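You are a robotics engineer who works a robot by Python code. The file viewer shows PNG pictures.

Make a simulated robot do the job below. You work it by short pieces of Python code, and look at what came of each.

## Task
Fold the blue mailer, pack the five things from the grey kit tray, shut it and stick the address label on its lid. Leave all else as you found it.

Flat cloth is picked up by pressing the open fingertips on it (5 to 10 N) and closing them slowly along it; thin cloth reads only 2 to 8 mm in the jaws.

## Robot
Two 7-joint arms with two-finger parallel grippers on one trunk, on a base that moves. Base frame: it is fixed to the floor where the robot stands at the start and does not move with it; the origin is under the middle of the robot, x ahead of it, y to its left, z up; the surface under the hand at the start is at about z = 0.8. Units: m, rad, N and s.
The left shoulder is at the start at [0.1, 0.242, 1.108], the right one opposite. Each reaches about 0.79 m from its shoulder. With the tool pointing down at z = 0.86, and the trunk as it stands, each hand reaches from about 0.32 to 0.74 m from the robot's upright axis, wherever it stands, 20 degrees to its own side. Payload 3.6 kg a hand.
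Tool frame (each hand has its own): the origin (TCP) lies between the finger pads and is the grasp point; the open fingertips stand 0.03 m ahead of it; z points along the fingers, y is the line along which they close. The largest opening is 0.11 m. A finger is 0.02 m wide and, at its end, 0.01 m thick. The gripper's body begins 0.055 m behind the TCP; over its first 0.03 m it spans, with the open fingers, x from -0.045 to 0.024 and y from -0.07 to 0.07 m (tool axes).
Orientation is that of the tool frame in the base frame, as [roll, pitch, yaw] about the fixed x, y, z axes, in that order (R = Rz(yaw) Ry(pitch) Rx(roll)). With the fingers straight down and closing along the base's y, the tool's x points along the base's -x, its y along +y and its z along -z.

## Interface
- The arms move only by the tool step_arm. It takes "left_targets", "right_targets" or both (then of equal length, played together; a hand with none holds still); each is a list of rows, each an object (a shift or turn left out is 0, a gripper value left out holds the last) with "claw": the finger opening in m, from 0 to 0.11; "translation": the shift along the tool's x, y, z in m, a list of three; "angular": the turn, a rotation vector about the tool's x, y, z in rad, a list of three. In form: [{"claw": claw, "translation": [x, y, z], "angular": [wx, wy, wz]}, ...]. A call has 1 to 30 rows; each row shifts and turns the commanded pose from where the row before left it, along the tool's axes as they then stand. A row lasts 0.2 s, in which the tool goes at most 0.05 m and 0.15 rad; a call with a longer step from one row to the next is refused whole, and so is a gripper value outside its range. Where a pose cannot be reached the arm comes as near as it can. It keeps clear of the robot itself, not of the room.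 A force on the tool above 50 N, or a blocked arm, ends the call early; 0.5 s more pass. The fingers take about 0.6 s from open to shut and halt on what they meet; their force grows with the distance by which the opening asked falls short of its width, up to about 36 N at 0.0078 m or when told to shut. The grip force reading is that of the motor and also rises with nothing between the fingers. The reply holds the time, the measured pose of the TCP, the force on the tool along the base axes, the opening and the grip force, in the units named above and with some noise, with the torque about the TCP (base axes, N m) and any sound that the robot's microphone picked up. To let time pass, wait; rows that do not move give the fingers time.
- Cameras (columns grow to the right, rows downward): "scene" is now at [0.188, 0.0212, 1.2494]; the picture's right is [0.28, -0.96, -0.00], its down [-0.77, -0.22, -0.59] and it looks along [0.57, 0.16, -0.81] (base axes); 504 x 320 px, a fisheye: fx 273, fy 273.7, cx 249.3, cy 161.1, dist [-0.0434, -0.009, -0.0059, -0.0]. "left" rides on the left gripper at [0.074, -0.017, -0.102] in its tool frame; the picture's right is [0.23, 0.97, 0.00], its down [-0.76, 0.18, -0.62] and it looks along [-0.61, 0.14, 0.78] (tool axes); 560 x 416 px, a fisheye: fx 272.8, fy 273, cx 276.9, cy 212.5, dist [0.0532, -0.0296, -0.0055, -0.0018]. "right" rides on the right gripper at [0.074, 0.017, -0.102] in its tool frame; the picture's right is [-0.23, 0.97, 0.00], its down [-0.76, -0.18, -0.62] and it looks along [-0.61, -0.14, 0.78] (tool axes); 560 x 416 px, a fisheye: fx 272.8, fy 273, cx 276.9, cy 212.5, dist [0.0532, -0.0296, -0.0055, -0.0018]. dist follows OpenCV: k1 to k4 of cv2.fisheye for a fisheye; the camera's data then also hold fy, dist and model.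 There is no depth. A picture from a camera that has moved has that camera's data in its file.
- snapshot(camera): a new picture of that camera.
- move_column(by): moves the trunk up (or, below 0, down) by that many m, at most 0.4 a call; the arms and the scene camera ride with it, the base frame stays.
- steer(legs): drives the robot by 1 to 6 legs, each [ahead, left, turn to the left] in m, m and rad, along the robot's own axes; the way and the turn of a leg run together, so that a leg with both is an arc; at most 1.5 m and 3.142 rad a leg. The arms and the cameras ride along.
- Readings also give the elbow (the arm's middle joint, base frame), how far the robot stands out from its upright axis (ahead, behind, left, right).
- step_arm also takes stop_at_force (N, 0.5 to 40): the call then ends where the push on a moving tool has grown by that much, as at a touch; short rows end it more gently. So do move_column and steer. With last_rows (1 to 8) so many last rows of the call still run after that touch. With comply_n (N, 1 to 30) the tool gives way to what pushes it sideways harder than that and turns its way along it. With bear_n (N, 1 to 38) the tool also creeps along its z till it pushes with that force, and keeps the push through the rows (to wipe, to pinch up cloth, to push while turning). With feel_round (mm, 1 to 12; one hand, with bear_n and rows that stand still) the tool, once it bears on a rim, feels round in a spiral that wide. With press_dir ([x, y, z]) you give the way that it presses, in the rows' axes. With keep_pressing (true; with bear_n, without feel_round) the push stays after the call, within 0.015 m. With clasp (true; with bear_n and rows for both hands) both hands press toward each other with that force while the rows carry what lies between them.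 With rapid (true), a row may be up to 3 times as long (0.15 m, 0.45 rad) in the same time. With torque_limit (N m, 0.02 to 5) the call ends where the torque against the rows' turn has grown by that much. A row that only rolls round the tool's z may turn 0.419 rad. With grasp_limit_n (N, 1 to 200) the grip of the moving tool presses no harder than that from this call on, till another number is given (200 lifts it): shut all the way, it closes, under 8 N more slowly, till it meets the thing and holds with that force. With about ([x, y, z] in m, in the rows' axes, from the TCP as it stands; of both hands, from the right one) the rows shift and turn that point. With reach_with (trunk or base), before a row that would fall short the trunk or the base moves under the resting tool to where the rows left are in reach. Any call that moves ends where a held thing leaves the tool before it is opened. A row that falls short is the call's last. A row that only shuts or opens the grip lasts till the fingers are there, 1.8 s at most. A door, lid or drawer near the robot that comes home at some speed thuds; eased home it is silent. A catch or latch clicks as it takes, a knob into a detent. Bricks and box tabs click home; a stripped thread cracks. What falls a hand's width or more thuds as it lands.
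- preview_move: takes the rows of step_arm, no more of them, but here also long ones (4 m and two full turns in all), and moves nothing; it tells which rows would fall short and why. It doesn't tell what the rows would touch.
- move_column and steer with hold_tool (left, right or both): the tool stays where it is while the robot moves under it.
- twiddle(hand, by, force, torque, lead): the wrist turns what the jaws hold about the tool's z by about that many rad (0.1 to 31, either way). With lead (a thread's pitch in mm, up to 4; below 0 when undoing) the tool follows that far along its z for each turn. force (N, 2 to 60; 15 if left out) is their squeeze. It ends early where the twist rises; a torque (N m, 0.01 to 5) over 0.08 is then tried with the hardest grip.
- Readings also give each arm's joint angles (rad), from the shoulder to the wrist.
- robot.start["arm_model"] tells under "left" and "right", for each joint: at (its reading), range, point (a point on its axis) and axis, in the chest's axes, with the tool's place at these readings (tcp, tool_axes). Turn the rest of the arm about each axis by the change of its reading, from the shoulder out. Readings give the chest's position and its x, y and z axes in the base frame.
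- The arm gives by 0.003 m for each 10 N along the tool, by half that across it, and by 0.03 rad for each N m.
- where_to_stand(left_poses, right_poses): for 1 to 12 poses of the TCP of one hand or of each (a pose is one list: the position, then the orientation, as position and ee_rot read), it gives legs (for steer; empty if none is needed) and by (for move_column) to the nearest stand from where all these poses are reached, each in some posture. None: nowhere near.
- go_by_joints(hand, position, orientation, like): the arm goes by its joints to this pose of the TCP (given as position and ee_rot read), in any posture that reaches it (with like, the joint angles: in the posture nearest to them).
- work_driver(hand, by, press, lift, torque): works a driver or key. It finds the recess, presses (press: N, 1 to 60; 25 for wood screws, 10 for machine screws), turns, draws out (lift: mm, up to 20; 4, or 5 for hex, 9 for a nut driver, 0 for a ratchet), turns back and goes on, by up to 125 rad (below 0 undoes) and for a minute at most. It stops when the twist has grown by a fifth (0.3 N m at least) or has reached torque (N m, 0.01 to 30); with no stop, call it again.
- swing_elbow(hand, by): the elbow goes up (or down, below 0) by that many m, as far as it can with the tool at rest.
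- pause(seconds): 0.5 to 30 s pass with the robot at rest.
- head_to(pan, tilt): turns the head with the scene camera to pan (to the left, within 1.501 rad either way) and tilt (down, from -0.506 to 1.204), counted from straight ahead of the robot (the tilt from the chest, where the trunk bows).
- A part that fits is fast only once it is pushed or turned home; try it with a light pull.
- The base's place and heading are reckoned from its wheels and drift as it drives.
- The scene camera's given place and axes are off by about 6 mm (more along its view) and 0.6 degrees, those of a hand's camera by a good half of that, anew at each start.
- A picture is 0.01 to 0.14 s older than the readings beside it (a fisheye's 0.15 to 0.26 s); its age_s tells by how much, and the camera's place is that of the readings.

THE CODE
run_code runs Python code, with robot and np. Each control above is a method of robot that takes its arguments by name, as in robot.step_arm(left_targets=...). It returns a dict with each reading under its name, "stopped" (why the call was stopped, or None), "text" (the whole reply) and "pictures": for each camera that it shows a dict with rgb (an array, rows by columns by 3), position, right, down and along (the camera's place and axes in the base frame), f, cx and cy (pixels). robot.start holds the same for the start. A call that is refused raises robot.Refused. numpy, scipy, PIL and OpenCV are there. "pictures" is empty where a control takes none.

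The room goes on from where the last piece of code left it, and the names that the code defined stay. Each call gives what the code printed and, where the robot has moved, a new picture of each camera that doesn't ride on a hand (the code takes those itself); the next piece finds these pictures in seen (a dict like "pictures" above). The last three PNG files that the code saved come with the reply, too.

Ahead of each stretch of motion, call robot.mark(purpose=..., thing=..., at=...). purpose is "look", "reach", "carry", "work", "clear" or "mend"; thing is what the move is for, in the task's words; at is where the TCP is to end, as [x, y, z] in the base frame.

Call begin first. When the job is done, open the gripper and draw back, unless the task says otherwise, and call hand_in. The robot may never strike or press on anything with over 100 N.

Request:
begin()

```text
The code runs in /workdir/runs/start0.
time_s: 0.0
left_position: [0.3721, 0.1764, 1.0997]
left_ee_rot: [-3.14, 0.0, -3.14]
left_wrist_force: [0.1, 0.0, -0.8]
left_torque: [0.02, 0.02, 0.0]
left_finger_gap: 0.1099
left_grasp_force: 0.1
left_joint angles: [2.459, 0.819, -1.656, 2.164, 2.847, -2.028, 2.028]
left_elbow: [0.2848, 0.4494, 1.2526]
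right_position: [0.3734, -0.171, 1.0767]
right_ee_rot: [3.141, 0.002, 3.141]
right_wrist_force: [0.1, -0.9, -0.6]
right_torque: [0.01, 0.01, 0.02]
right_finger_gap: 0.11
right_grasp_force: 0.0
right_joint angles: [2.183, 0.808, -1.415, 2.201, -1.855, 2.182, -2.449]
right_elbow: [0.3182, -0.4492, 1.1999]
trunk travel left (down, up): [-0.225, 0.538]
robot x, y, heading: [0.0, -0.0018, -0.001]
stands out: [0.433, 0.27, 0.514, 0.513]
chest position: [0.0804, -0.0002, 1.1112]
chest axes: [[0.9747, 0.0, -0.2234], [0.0, 1.0, 0.0], [0.2234, 0.0, 0.9747]]
head pan, tilt: [0.279, 0.937]
at 0 s; pictures: scene
```

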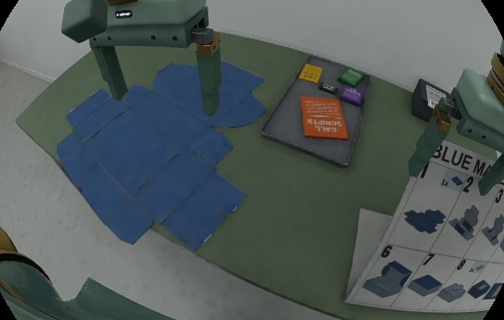

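```python
import numpy as np, cv2
from PIL import Image
print(robot.start.keys())
for k,v in robot.start.items():
    if k not in ('pictures',): print(k, v)
def save(p,name,s=2):
    im=Image.fromarray(p['rgb']); im=im.resize((im.width*s,im.height*s),Image.LANCZOS); im.save(name)
P={}
for c in ['scene','left','right']:
    r=robot.snapshot(camera=c)
    P[c]=r['pictures'][c]
    save(P[c],f'{c}0.png',3 if c=='scene' else 2)
    print({k:v for k,v in P[c].items() if k!='rgb'})
```

```text
dict_keys(['stopped', 'text', 'time_s', 'left_position', 'left_ee_rot', 'left_wrist_force', 'left_torque', 'left_finger_gap', 'left_grasp_force', 'left_joint angles', 'left_elbow', 'right_position', 'right_ee_rot', 'right_wrist_force', 'right_torque', 'right_finger_gap', 'right_grasp_force', 'right_joint angles', 'right_elbow', 'trunk travel left (down, up)', 'robot x, y, heading', 'stands out', 'chest position', 'chest axes', 'head pan, tilt', 'pictures', 'arm_model'])
stopped None
text time_s: 0.0
left_position: [0.3721, 0.1764, 1.0997]
left_ee_rot: [-3.14, 0.0, -3.14]
left_wrist_force: [0.1, 0.0, -0.8]
left_torque: [0.02, 0.02, 0.0]
left_finger_gap: 0.1099
left_grasp_force: 0.1
left_joint angles: [2.459, 0.819, -1.656, 2.164, 2.847, -2.028, 2.028]
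left_elbow: [0.2848, 0.4494, 1.2526]
right_position: [0.3734, -0.171, 1.0767]
right_ee_rot: [3.141, 0.002, 3.141]
right_wrist_force: [0.1, -0.9, -0.6]
right_torque: [0.01, 0.01, 0.02]
right_finger_gap: 0.11
right_grasp_force: 0.0
right_joint angles: [2.183, 0.808, -1.415, 2.201, -1.855, 2.182, -2.449]
right_elbow: [0.3182, -0.4492, 1.1999]
trunk travel left (down, up): [-0.225, 0.538]
robot x, y, heading: [0.0, -0.0018, -0.001]
stands out: [0.433, 0.27, 0.514, 0.513]
chest position: [0.0804, -0.0002, 1.1112]
chest axes: [[0.9747, 0.0, -0.2234], [0.0, 1.0, 0.0], [0.2234, 0.0, 0.9747]]
head pan, tilt: [0.279, 0.937]
time_s 0.0
left_position [0.3721, 0.1764, 1.0997]
left_ee_rot [-3.14, 0.0, -3.14]
left_wrist_force [0.1, 0.0, -0.8]
left_torque [0.02, 0.02, 0.0]
left_finger_gap 0.1099
left_grasp_force 0.1
left_joint angles [2.459, 0.819, -1.656, 2.164, 2.847, -2.028, 2.028]
left_elbow [0.2848, 0.4494, 1.2526]
right_position [0.3734, -0.171, 1.0767]
right_ee_rot [3.141, 0.002, 3.141]
right_wrist_force [0.1, -0.9, -0.6]
right_torque [0.01, 0.01, 0.02]
right_finger_gap 0.11
right_grasp_force 0.0
right_joint angles [2.183, 0.808, -1.415, 2.201, -1.855, 2.182, -2.449]
right_elbow [0.3182, -0.4492, 1.1999]
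trunk travel left (down, up) [-0.225, 0.538]
robot x, y, heading [0.0, -0.0018, -0.001]
stands out [0.433, 0.27, 0.514, 0.513]
chest position [0.0804, -0.0002, 1.1112]
chest axes [[0.9747, 0.0, -0.2234], [0.0, 1.0, 0.0], [0.2234, 0.0, 0.9747]]
head pan, tilt [0.279, 0.937]
arm_model {'left': {'at': [2.45847, 0.81821, -1.65579, 2.16368, 2.84628, -2.02772, 2.02825], 'range': [[-1.15192, 2.96706], [-0.40143, 2.56563], [-2.56563, 2.56563], [0.03491, 2.51327], [-2.86234, 2.86234], [-2.86234, 2.86234], [-3.00197, 3.00197]], 'point': [[0.0193, 0.1737, 0.0002], [0.0193, 0.2417, 0.0002], [0.0597, 0.31, 0.0498], [0.1691, 0.4496, 0.1805], [0.206, 0.3665, 0.2134], [0.244, 0.176, 0.2383], [0.2563, 0.176, 0.1847]], 'axis': [[0.0, -1.0, 0.0], [-0.7759, 0.0, 0.6308], [-0.4312, -0.73, -0.5303], [0.7341, 0.058, -0.6766], [-0.1941, 0.9727, -0.1273], [-0.8693, 0.3818, 0.314], [-0.2233, 0.0001, 0.9748]], 'slides': [False, False, False, False, False, False, False], 'tcp': [0.2865, 0.176, 0.0531], 'tool_axes': [[-0.9748, -0.0009, -0.2233], [-0.0009, 1.0, -0.0003], [0.2233, -0.0001, -0.9748]]}, 'right': {'at': [2.18323, 0.80844, -1.41511, 2.20086, -1.85598, 2.18253, -2.44905], 'range': [[-1.15192, 2.96706], [-0.40143, 2.56563], [-2.56563, 2.56563], [0.03491, 2.51327], [-2.86234, 2.86234], [-2.86234, 2.86234], [-3.00197, 3.00197]], 'point': [[0.0193, -0.1737, 0.0002], [0.0193, -0.2417, 0.0002], [0.0722, -0.3094, 0.0374], [0.21, -0.4475, 0.1398], [0.238, -0.3627, 0.1769], [0.2512, -0.1713, 0.2162], [0.2635, -0.1713, 0.1626]], 'axis': [[0.0, -1.0, 0.0], [0.5754, 0.0, -0.8179], [0.5649, -0.7232, 0.3973], [-0.6602, -0.1071, 0.7435], [0.0672, 0.9774, 0.2005], [-0.4272, 0.6665, -0.611], [0.2233, 0.0, -0.9747]], 'slides': [False, False, False, False, False, False, False], 'tcp': [0.2936, -0.1713, 0.031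], 'tool_axes': [[-0.9747, 0.0001, -0.2233], [0.0, 1.0, 0.0], [0.2233, 0.0, -0.9747]]}}
{'position': array([0.188 , 0.0212, 1.2494]), 'right': array([ 2.754e-01, -9.613e-01, -1.000e-04]), 'down': array([-0.7748, -0.2219, -0.5919]), 'along': array([ 0.569 ,  0.1631, -0.806 ]), 'f': 273.0, 'cx': 249.3, 'cy': 161.1, 'fy': 273.7, 'dist': array([-0.0434, -0.009 , -0.0059, -0.    ]), 'model': 'fisheye', 'age_s': 0.206}
{'position': array([0.2989, 0.1585, 1.2013]), 'right': array([-2.295e-01,  9.733e-01, -4.000e-04]), 'down': array([0.7615, 0.1799, 0.6227]), 'along': array([ 0.6061,  0.1426, -0.7825]), 'f': 272.8, 'cx': 276.9, 'cy': 212.5, 'fy': 273.0, 'dist': array([ 0.0532, -0.0296, -0.0055, -0.0018]), 'model': 'fisheye', 'age_s': 0.207}
{'position': array([ 0.3004, -0.1531,  1.177 ]), 'right': array([ 2.273e-01,  9.738e-01, -1.000e-04]), 'down': array([ 0.7622, -0.1777,  0.6225]), 'along': array([ 0.6061, -0.1415, -0.7826]), 'f': 272.8, 'cx': 276.9, 'cy': 212.5, 'fy': 273.0, 'dist': array([ 0.0532, -0.0296, -0.0055, -0.0018]), 'model': 'fisheye', 'age_s': 0.244}
at 0 s; pictures: scene0.png, left0.png, right0.png
```

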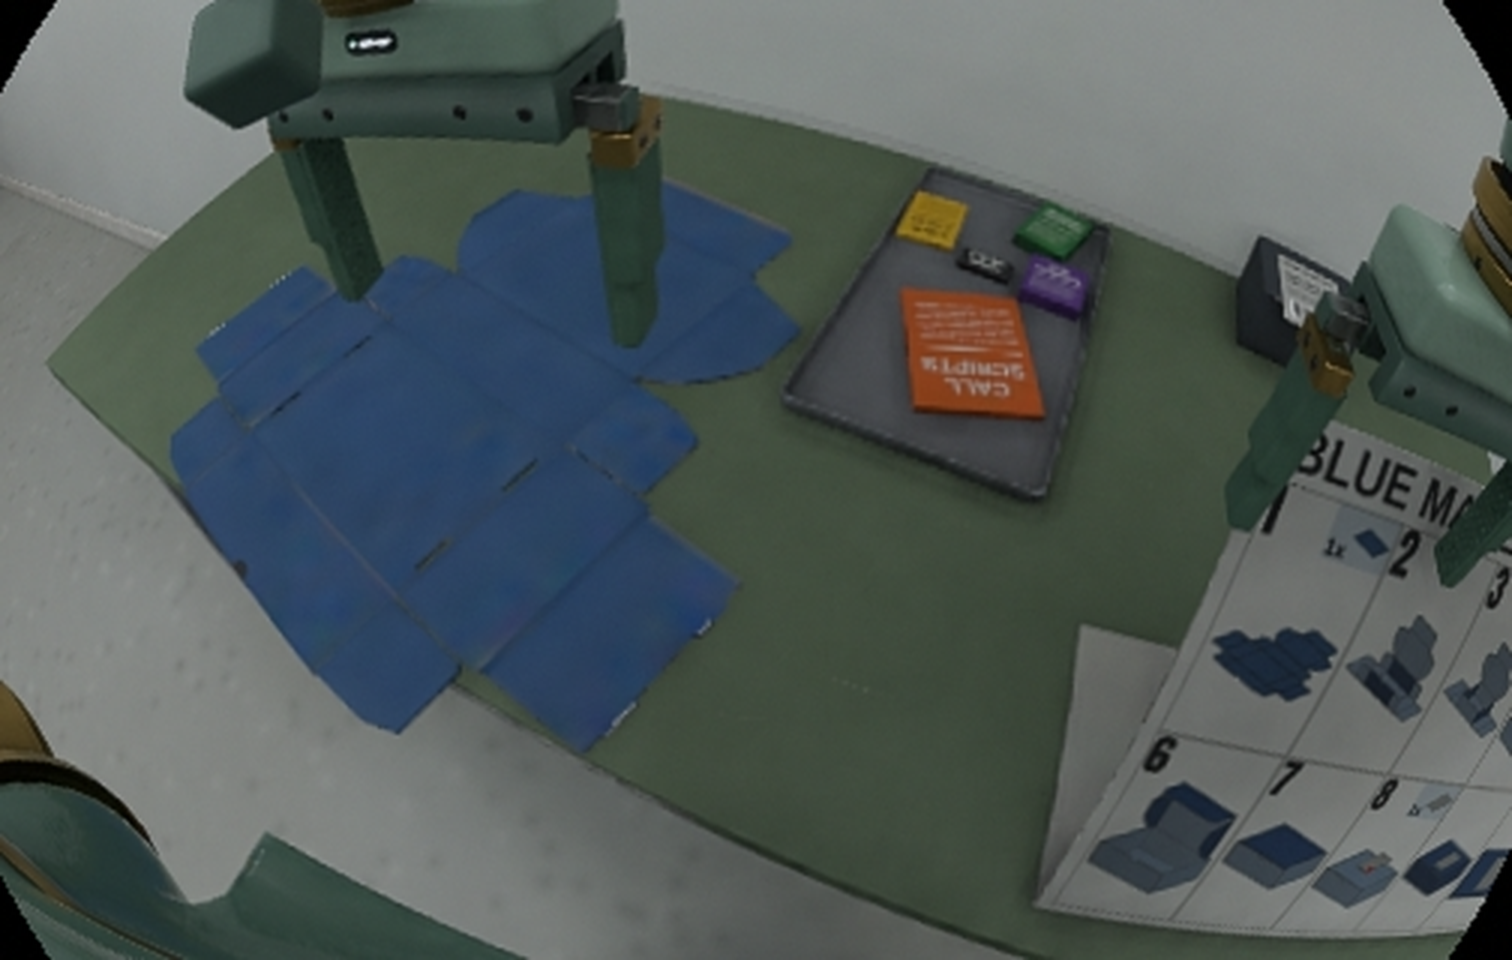

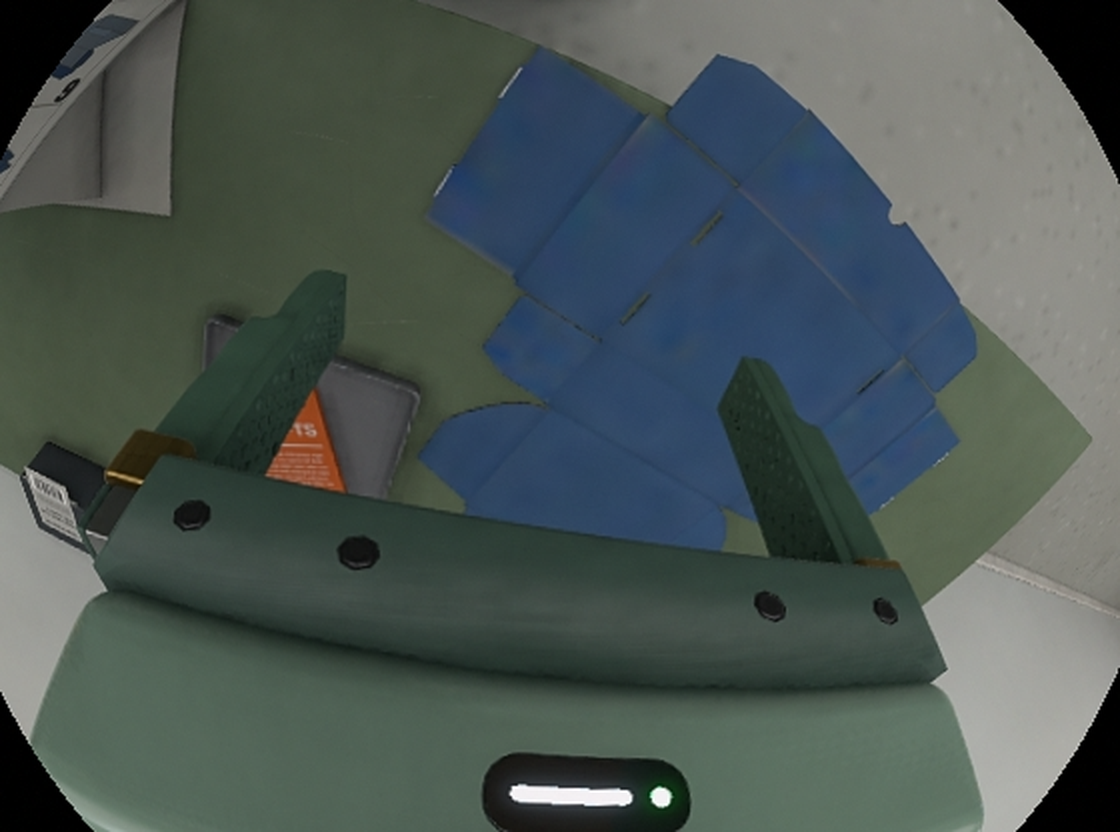

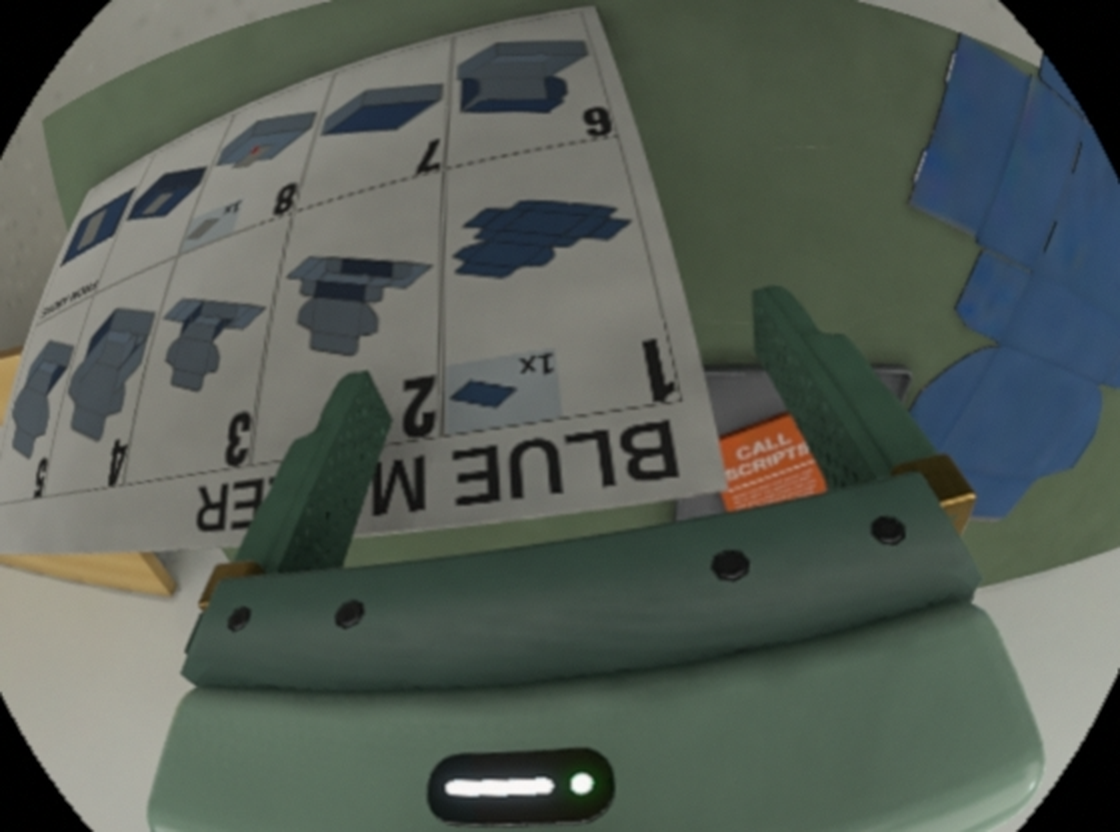

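```python
def unproj(p,uv):
    uv=np.atleast_2d(np.array(uv,float))
    K=np.array([[p['f'],0,p['cx']],[0,p['fy'],p['cy']],[0,0,1]])
    xd=(uv[:,0]-p['cx'])/p['f']; yd=(uv[:,1]-p['cy'])/p['fy']
    td=np.hypot(xd,yd); k=p['dist']; th=td.copy()
    for _ in range(20):
        f=th*(1+k[0]*th**2+k[1]*th**4+k[2]*th**6+k[3]*th**8)-td
        df=1+3*k[0]*th**2+5*k[1]*th**4+7*k[2]*th**6+9*k[3]*th**8
        th-=f/df
    s=np.sin(th)/np.maximum(td,1e-9)
    d=(xd*s)[:,None]*p['right']+(yd*s)[:,None]*p['down']+np.cos(th)[:,None]*p['along']
    return d/np.linalg.norm(d,axis=1)[:,None]
def proj(p,X):
    X=np.array(X,float); sh=X.shape[:-1]; X=X.reshape(-1,3)-p['position']
    x=X@p['right']; y=X@p['down']; z=X@p['along']
    r=np.hypot(x,y); th=np.arctan2(r,z); k=p['dist']
    td=th*(1+k[0]*th**2+k[1]*th**4+k[2]*th**6+k[3]*th**8)
    td=np.where(th>1.45,10,td)
    s=td/np.maximum(r,1e-12)
    return np.stack([p['f']*x*s+p['cx'],p['fy']*y*s+p['cy']],-1).reshape(sh+(2,))
def onz(p,uv,z):
    d=unproj(p,uv); t=(z-p['position'][2])/d[:,2]
    return p['position']+d*t[:,None]
def tri(obs):
    A=np.zeros((3,3));b=np.zeros(3)
    for p,uv in obs:
        d=unproj(p,uv)[0]; M=np.eye(3)-np.outer(d,d); A+=M; b+=M@p['position']
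    X=np.linalg.solve(A,b)
    return X,[np.round(proj(p,X)-np.array(uv),1) for p,uv in obs]
def ortho(p,z,xr,yr,res=0.0006,grid=0.05,name=None):
    # top view: image up = +x, image left = +y
    xs=np.arange(xr[1],xr[0],-res); ys=np.arange(yr[1],yr[0],-res)
    Y,X=np.meshgrid(ys,xs); W=np.stack([X,Y,np.full_like(X,z)],-1)
    uv=proj(p,W).astype(np.float32)
    im=cv2.remap(p['rgb'],uv[...,0],uv[...,1],cv2.INTER_CUBIC)
    im=np.ascontiguousarray(im)
    if grid:
        ov=im.copy()
        for x in np.arange(np.ceil(xr[0]/grid)*grid,xr[1],grid):
            r=int(round((xr[1]-x)/res)); cv2.line(ov,(0,r),(im.shape[1],r),(255,255,0),1); cv2.putText(im,f'{x:.2f}',(2,r-2),0,0.45,(255,255,0),1); cv2.putText(ov,f'{x:.2f}',(2,r-2),0,0.45,(255,255,0),1)
        for y in np.arange(np.ceil(yr[0]/grid)*grid,yr[1],grid):
            c=int(round((yr[1]-y)/res)); cv2.line(ov,(c,0),(c,im.shape[0]),(255,255,0),1); cv2.putText(im,f'{y:.2f}',(c+2,12),0,0.45,(255,255,0),1); cv2.putText(ov,f'{y:.2f}',(c+2,12),0,0.45,(255,255,0),1)
        im=cv2.addWeighted(im,0.75,ov,0.25,0)
    if name: Image.fromarray(im).save(name)
    return im
def avgshot(c,n=6):
    ps=[robot.snapshot(camera=c)['pictures'][c] for _ in range(n)]
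    p=dict(ps[-1]); p['rgb']=np.mean([q['rgb'].astype(float) for q in ps],0).round().astype(np.uint8)
    for k in ['position','right','down','along']: p[k]=np.mean([q[k] for q in ps],0)
    return p
A0={c:avgshot(c) for c in ['scene','left','right']}
robot.mark(purpose='look',thing='instruction sheet and address label',at=[0.3734,-0.171,1.0767])
r=robot.head_to(pan=-0.75,tilt=0.85)
S1=avgshot('scene'); save(S1,'s1.png',3)
print(r['text'])
```

```text
time_s: 1.7
left_position: [0.3721, 0.1764, 1.0997]
left_ee_rot: [-3.14, 0.0, -3.14]
left_wrist_force: [-0.3, 0.4, -0.2]
left_torque: [0.02, -0.01, 0.01]
left_finger_gap: 0.1099
left_grasp_force: 0.0
left_joint angles: [2.459, 0.819, -1.656, 2.164, 2.847, -2.028, 2.028]
left_elbow: [0.2848, 0.4494, 1.2526]
right_position: [0.3734, -0.171, 1.0767]
right_ee_rot: [3.141, 0.002, 3.141]
right_wrist_force: [-0.1, -0.9, -0.8]
right_torque: [-0.01, -0.03, 0.0]
right_finger_gap: 0.11
right_grasp_force: 0.0
right_joint angles: [2.183, 0.808, -1.415, 2.201, -1.855, 2.182, -2.449]
right_elbow: [0.3182, -0.4492, 1.1999]
trunk travel left (down, up): [-0.225, 0.538]
robot x, y, heading: [0.0, -0.0018, -0.001]
stands out: [0.433, 0.27, 0.514, 0.513]
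chest position: [0.0804, -0.0002, 1.1112]
chest axes: [[0.9747, 0.0, -0.2233], [0.0, 1.0, 0.0], [0.2233, 0.0, 0.9747]]
head pan, tilt: [-0.749, 0.852]
at 2 s; pictures: scene, s1.png
```

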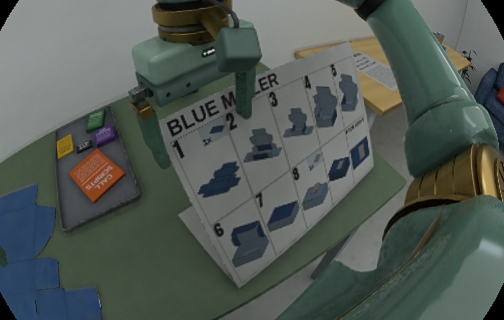

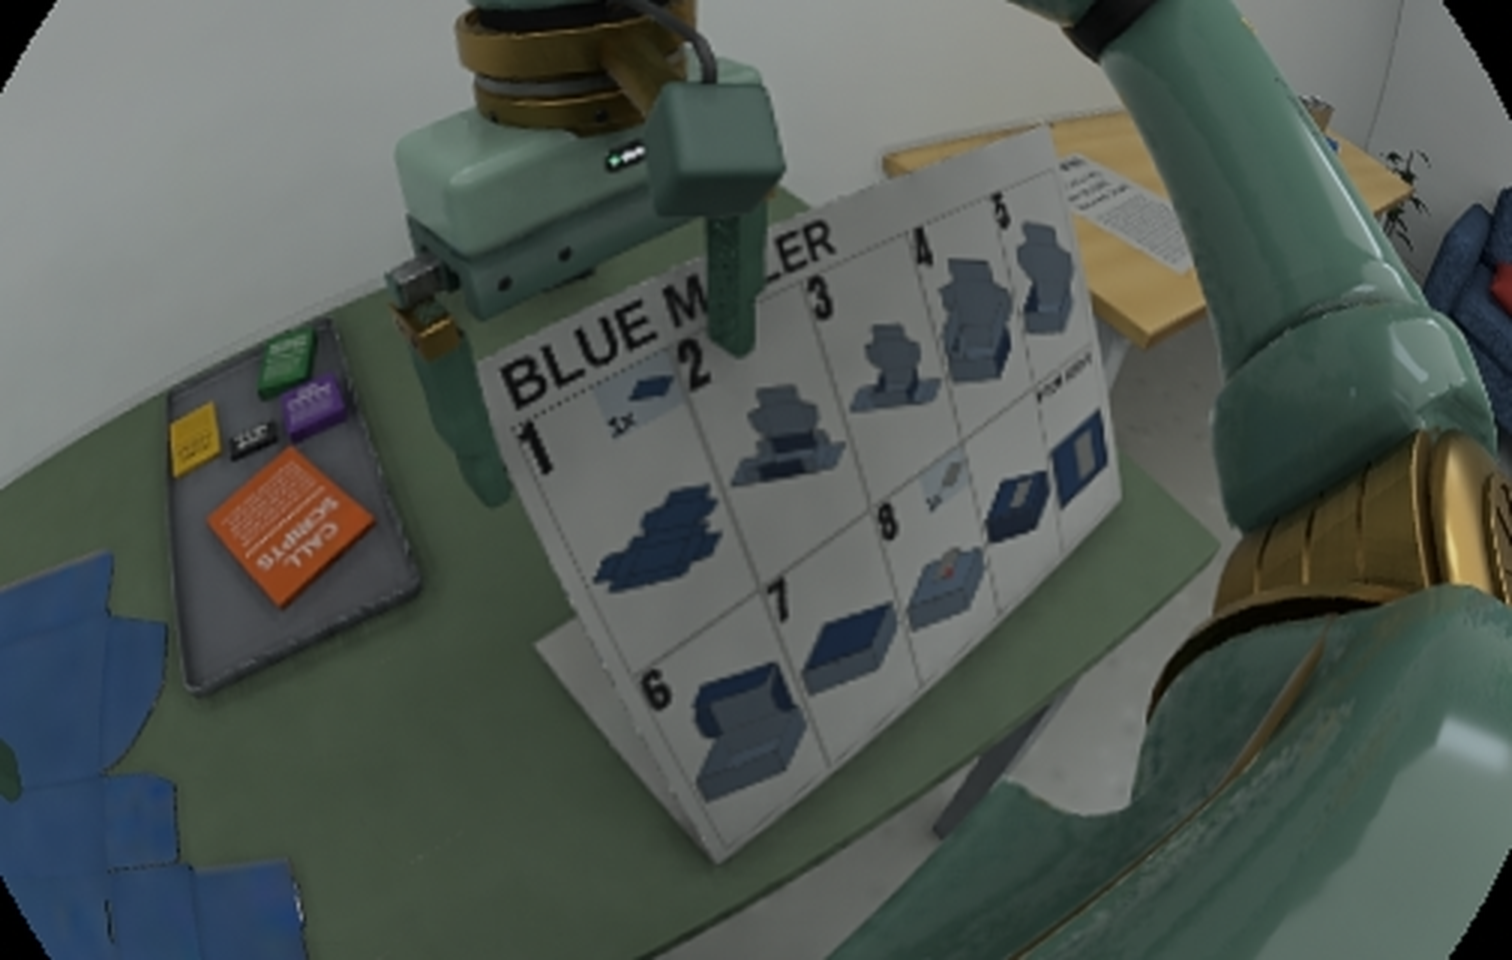

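```python
R0=A0['right']; L0=A0['left']; S0=A0['scene']
# sheet corners
BL,e1=tri([(S1,(719/3,862/3)),(R0,(597/2,8/2)),(S0,(1037/3,906/3))])
TL,e2=tri([(S1,(474/3,358/3)),(R0,(727/2,490/2))])
BR,e3=tri([(S1,(1123/3,497/3)),(R0,(92/2,188/2))])
print(BL,e1,TL,e2,BR,e3)
def planeview(p,O,U,V,res,name=None):
    nu=int(np.linalg.norm(U)/res); nv=int(np.linalg.norm(V)/res)
    a,b=np.meshgrid(np.linspace(0,1,nu),np.linspace(0,1,nv))
    W=O+a[...,None]*U+b[...,None]*V
    uv=proj(p,W).astype(np.float32)
    im=cv2.remap(p['rgb'],uv[...,0],uv[...,1],cv2.INTER_CUBIC)
    if name: Image.fromarray(im).save(name)
    return im
a=planeview(S1,TL,(BR-BL)*1.03,(BL-TL),0.0003)
b=planeview(R0,TL,(BR-BL)*1.03,(BL-TL),0.0003)
im=np.vstack([a,b]); im=np.clip(im.astype(float)*1.6,0,255).astype(np.uint8); Image.fromarray(im).save('sheet.png'); print(im.shape)
ortho(S0,0.8,(0.15,0.85),(-0.25,0.7),res=0.0007,name='oS.png')
ortho(L0,0.8,(0.15,0.85),(-0.25,0.7),res=0.0007,name='oL.png')
```

```text
[ 0.27337197 -0.12323658  0.79543794] [array([-1.3,  0.4]), array([-3.2, -2.4]), array([-0.3, -1.7])] [ 0.40451822 -0.13220217  1.07723271] [array([-2. , -2.6]), array([-2.3, -6.6])] [ 0.25521269 -0.55046123  0.78916534] [array([ 0.4, -0.6]), array([ 0.8, -0.5])]
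(2072, 1468, 3)
at 2 s; pictures: oS.png, oL.png
```

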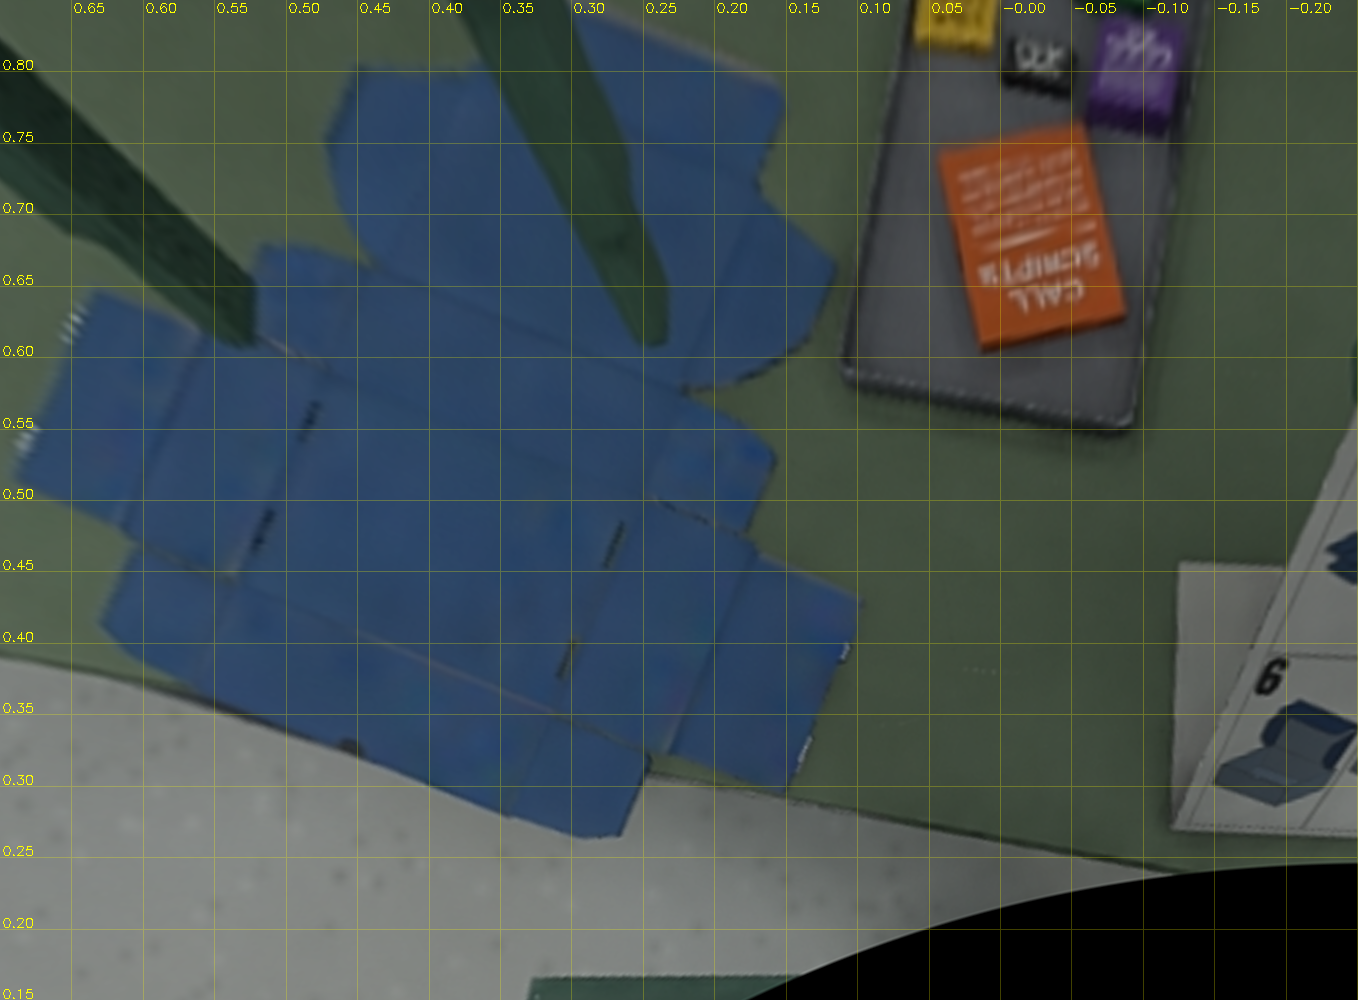

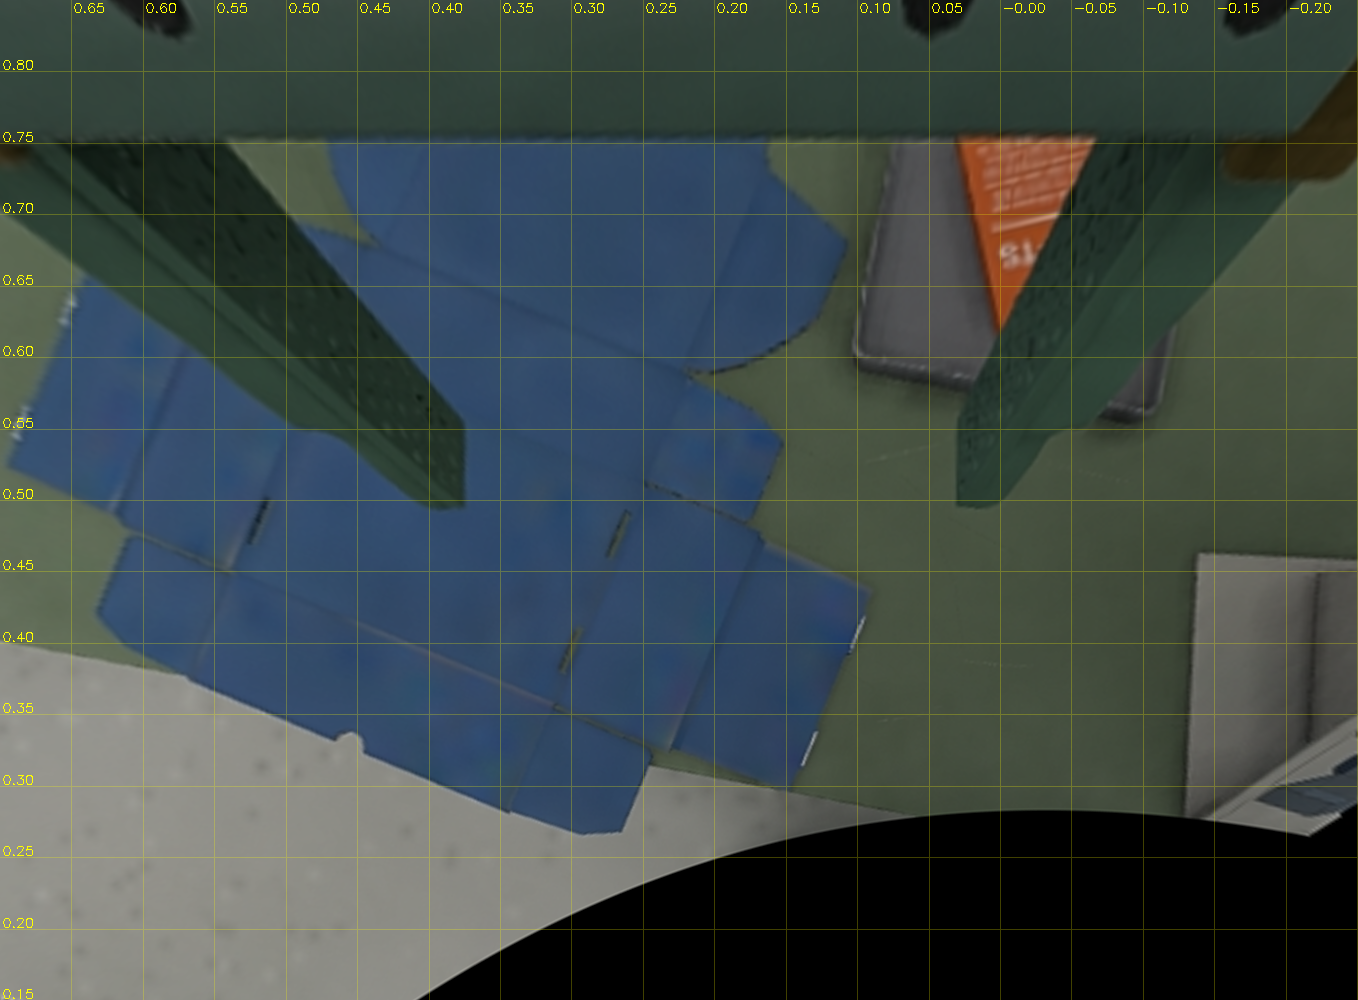

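View /workdir/runs/start0/sheet.png

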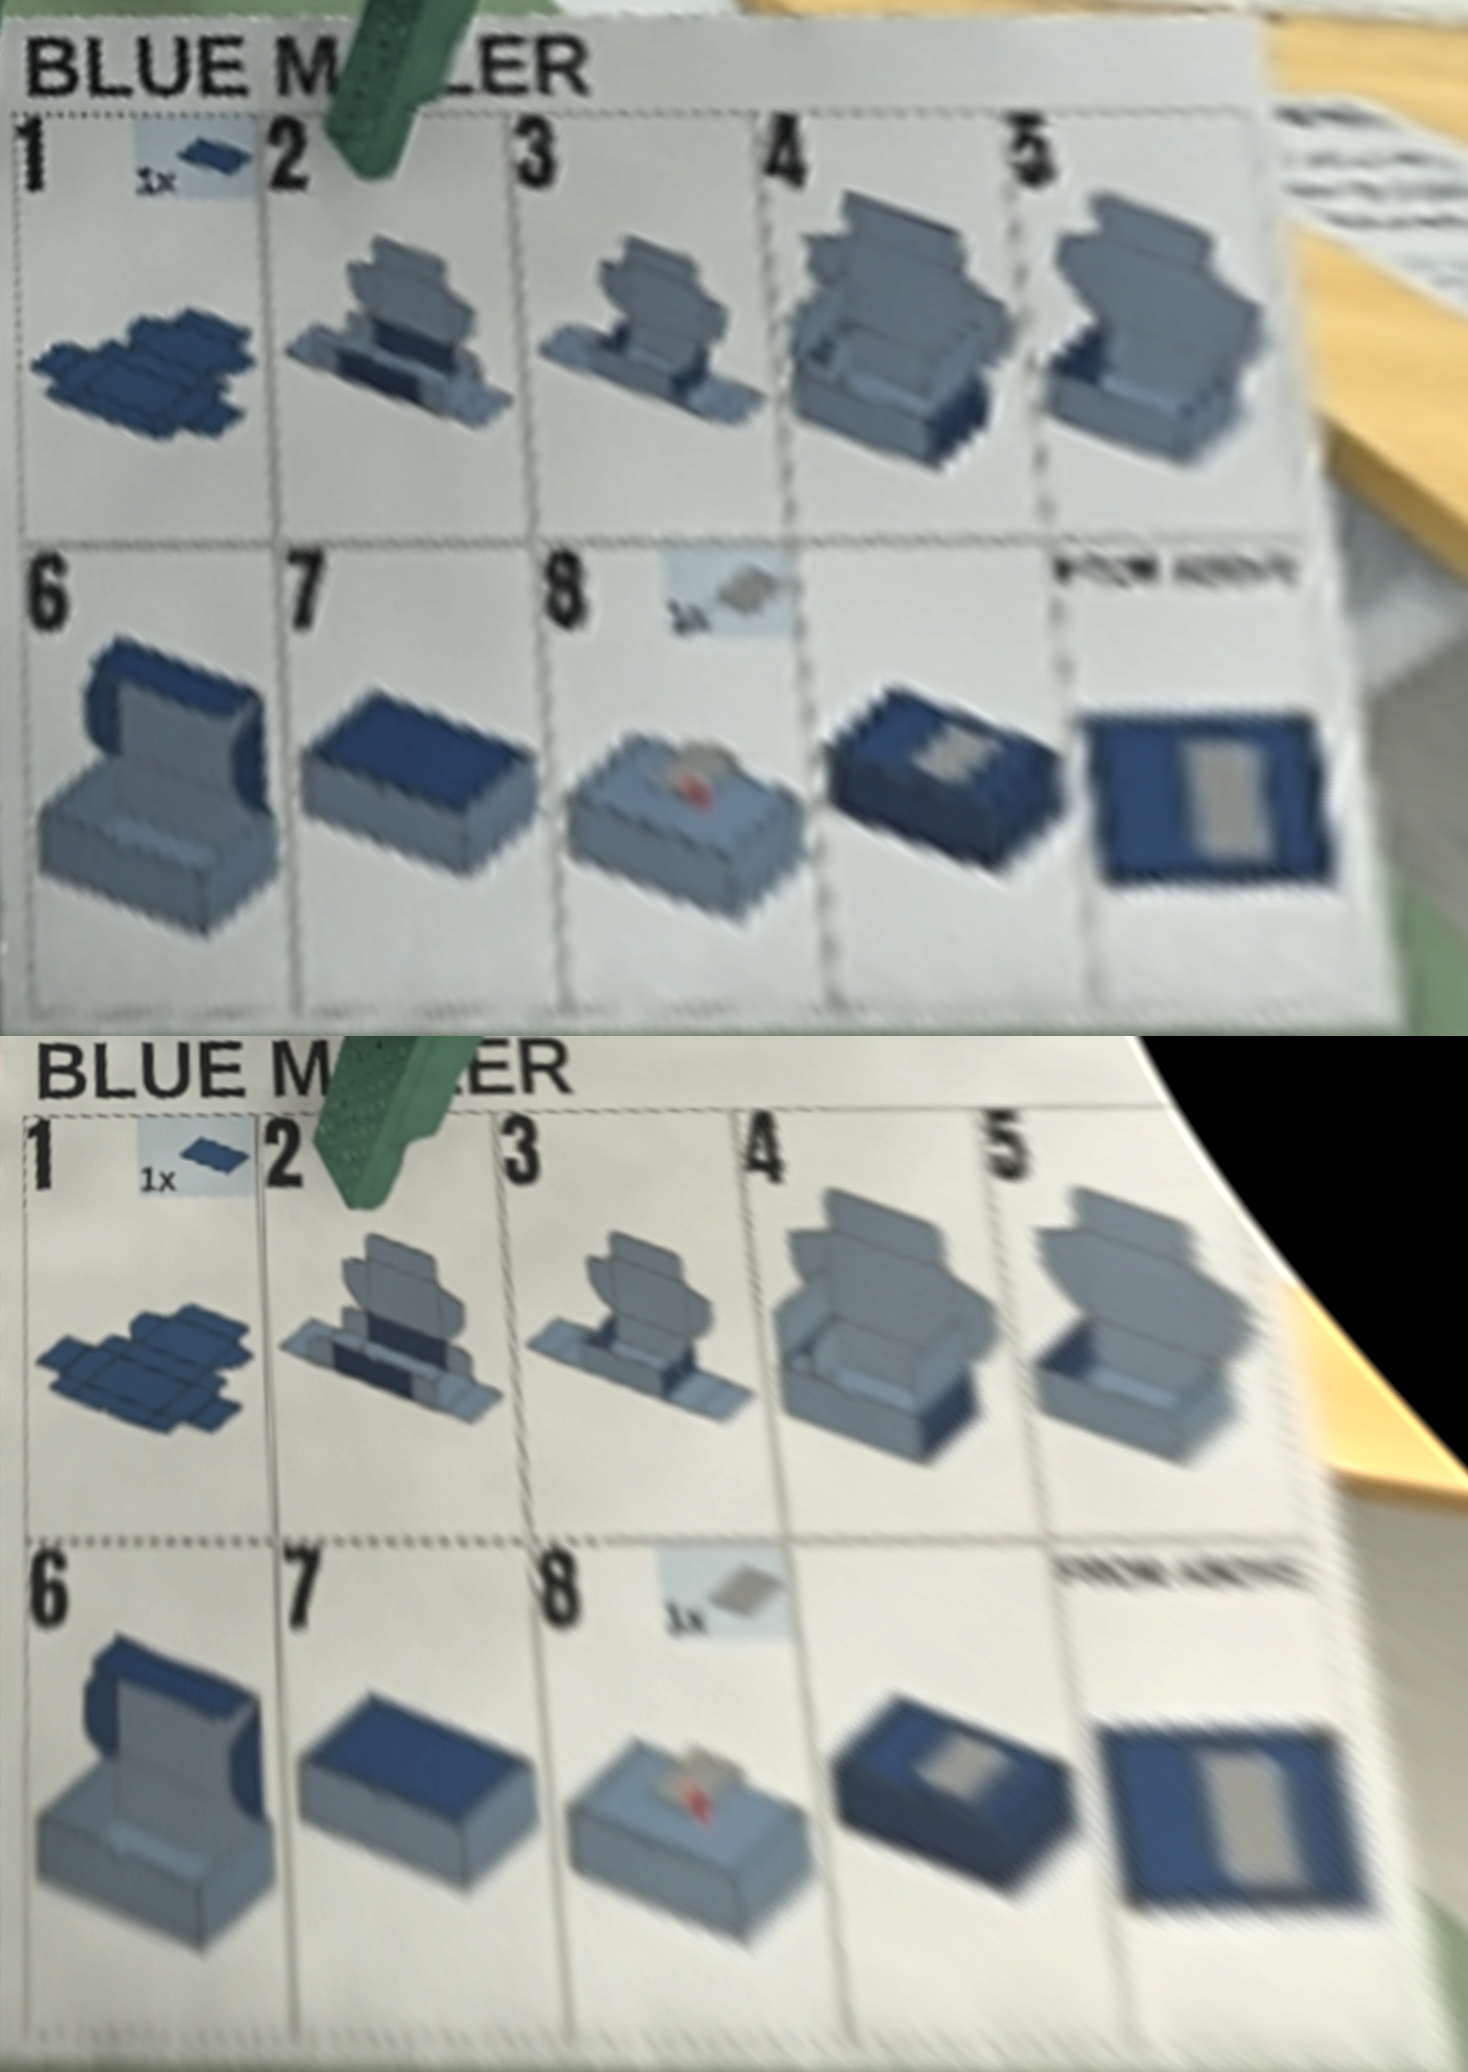

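```python
def crop(p,box,s,name=None,gain=1.6,ticks=20):
    x0,y0,x1,y1=box
    im=p['rgb'].astype(np.float32)*gain
    M=np.array([[s,0,-x0*s],[0,s,-y0*s]],float)   # pixel centre (u,v) -> ((u-x0)*s,(v-y0)*s)
    out=cv2.warpAffine(im,M,(int((x1-x0)*s),int((y1-y0)*s)),flags=cv2.INTER_CUBIC)
    out=np.clip(out,0,255).astype(np.uint8)
    if ticks:
        for u in range(int(np.ceil(x0/ticks))*ticks,int(x1),ticks):
            c=int((u-x0)*s); cv2.line(out,(c,0),(c,8),(255,255,0),1); cv2.putText(out,str(u),(c+2,20),0,0.4,(255,255,0),1)
        for v in range(int(np.ceil(y0/ticks))*ticks,int(y1),ticks):
            c=int((v-y0)*s); cv2.line(out,(0,c),(8,c),(255,255,0),1); cv2.putText(out,str(v),(10,c+4),0,0.4,(255,255,0),1)
    if name: Image.fromarray(out).save(name)
    return out
crop(L0,(200,10,500,290),5,'a.png',2)
crop(R0,(440,0,560,280),5,'b.png',2)
crop(S0,(40,50,280,260),6,'c.png',2)
```

```text
at 2 s; pictures: a.png, b.png, c.png
```

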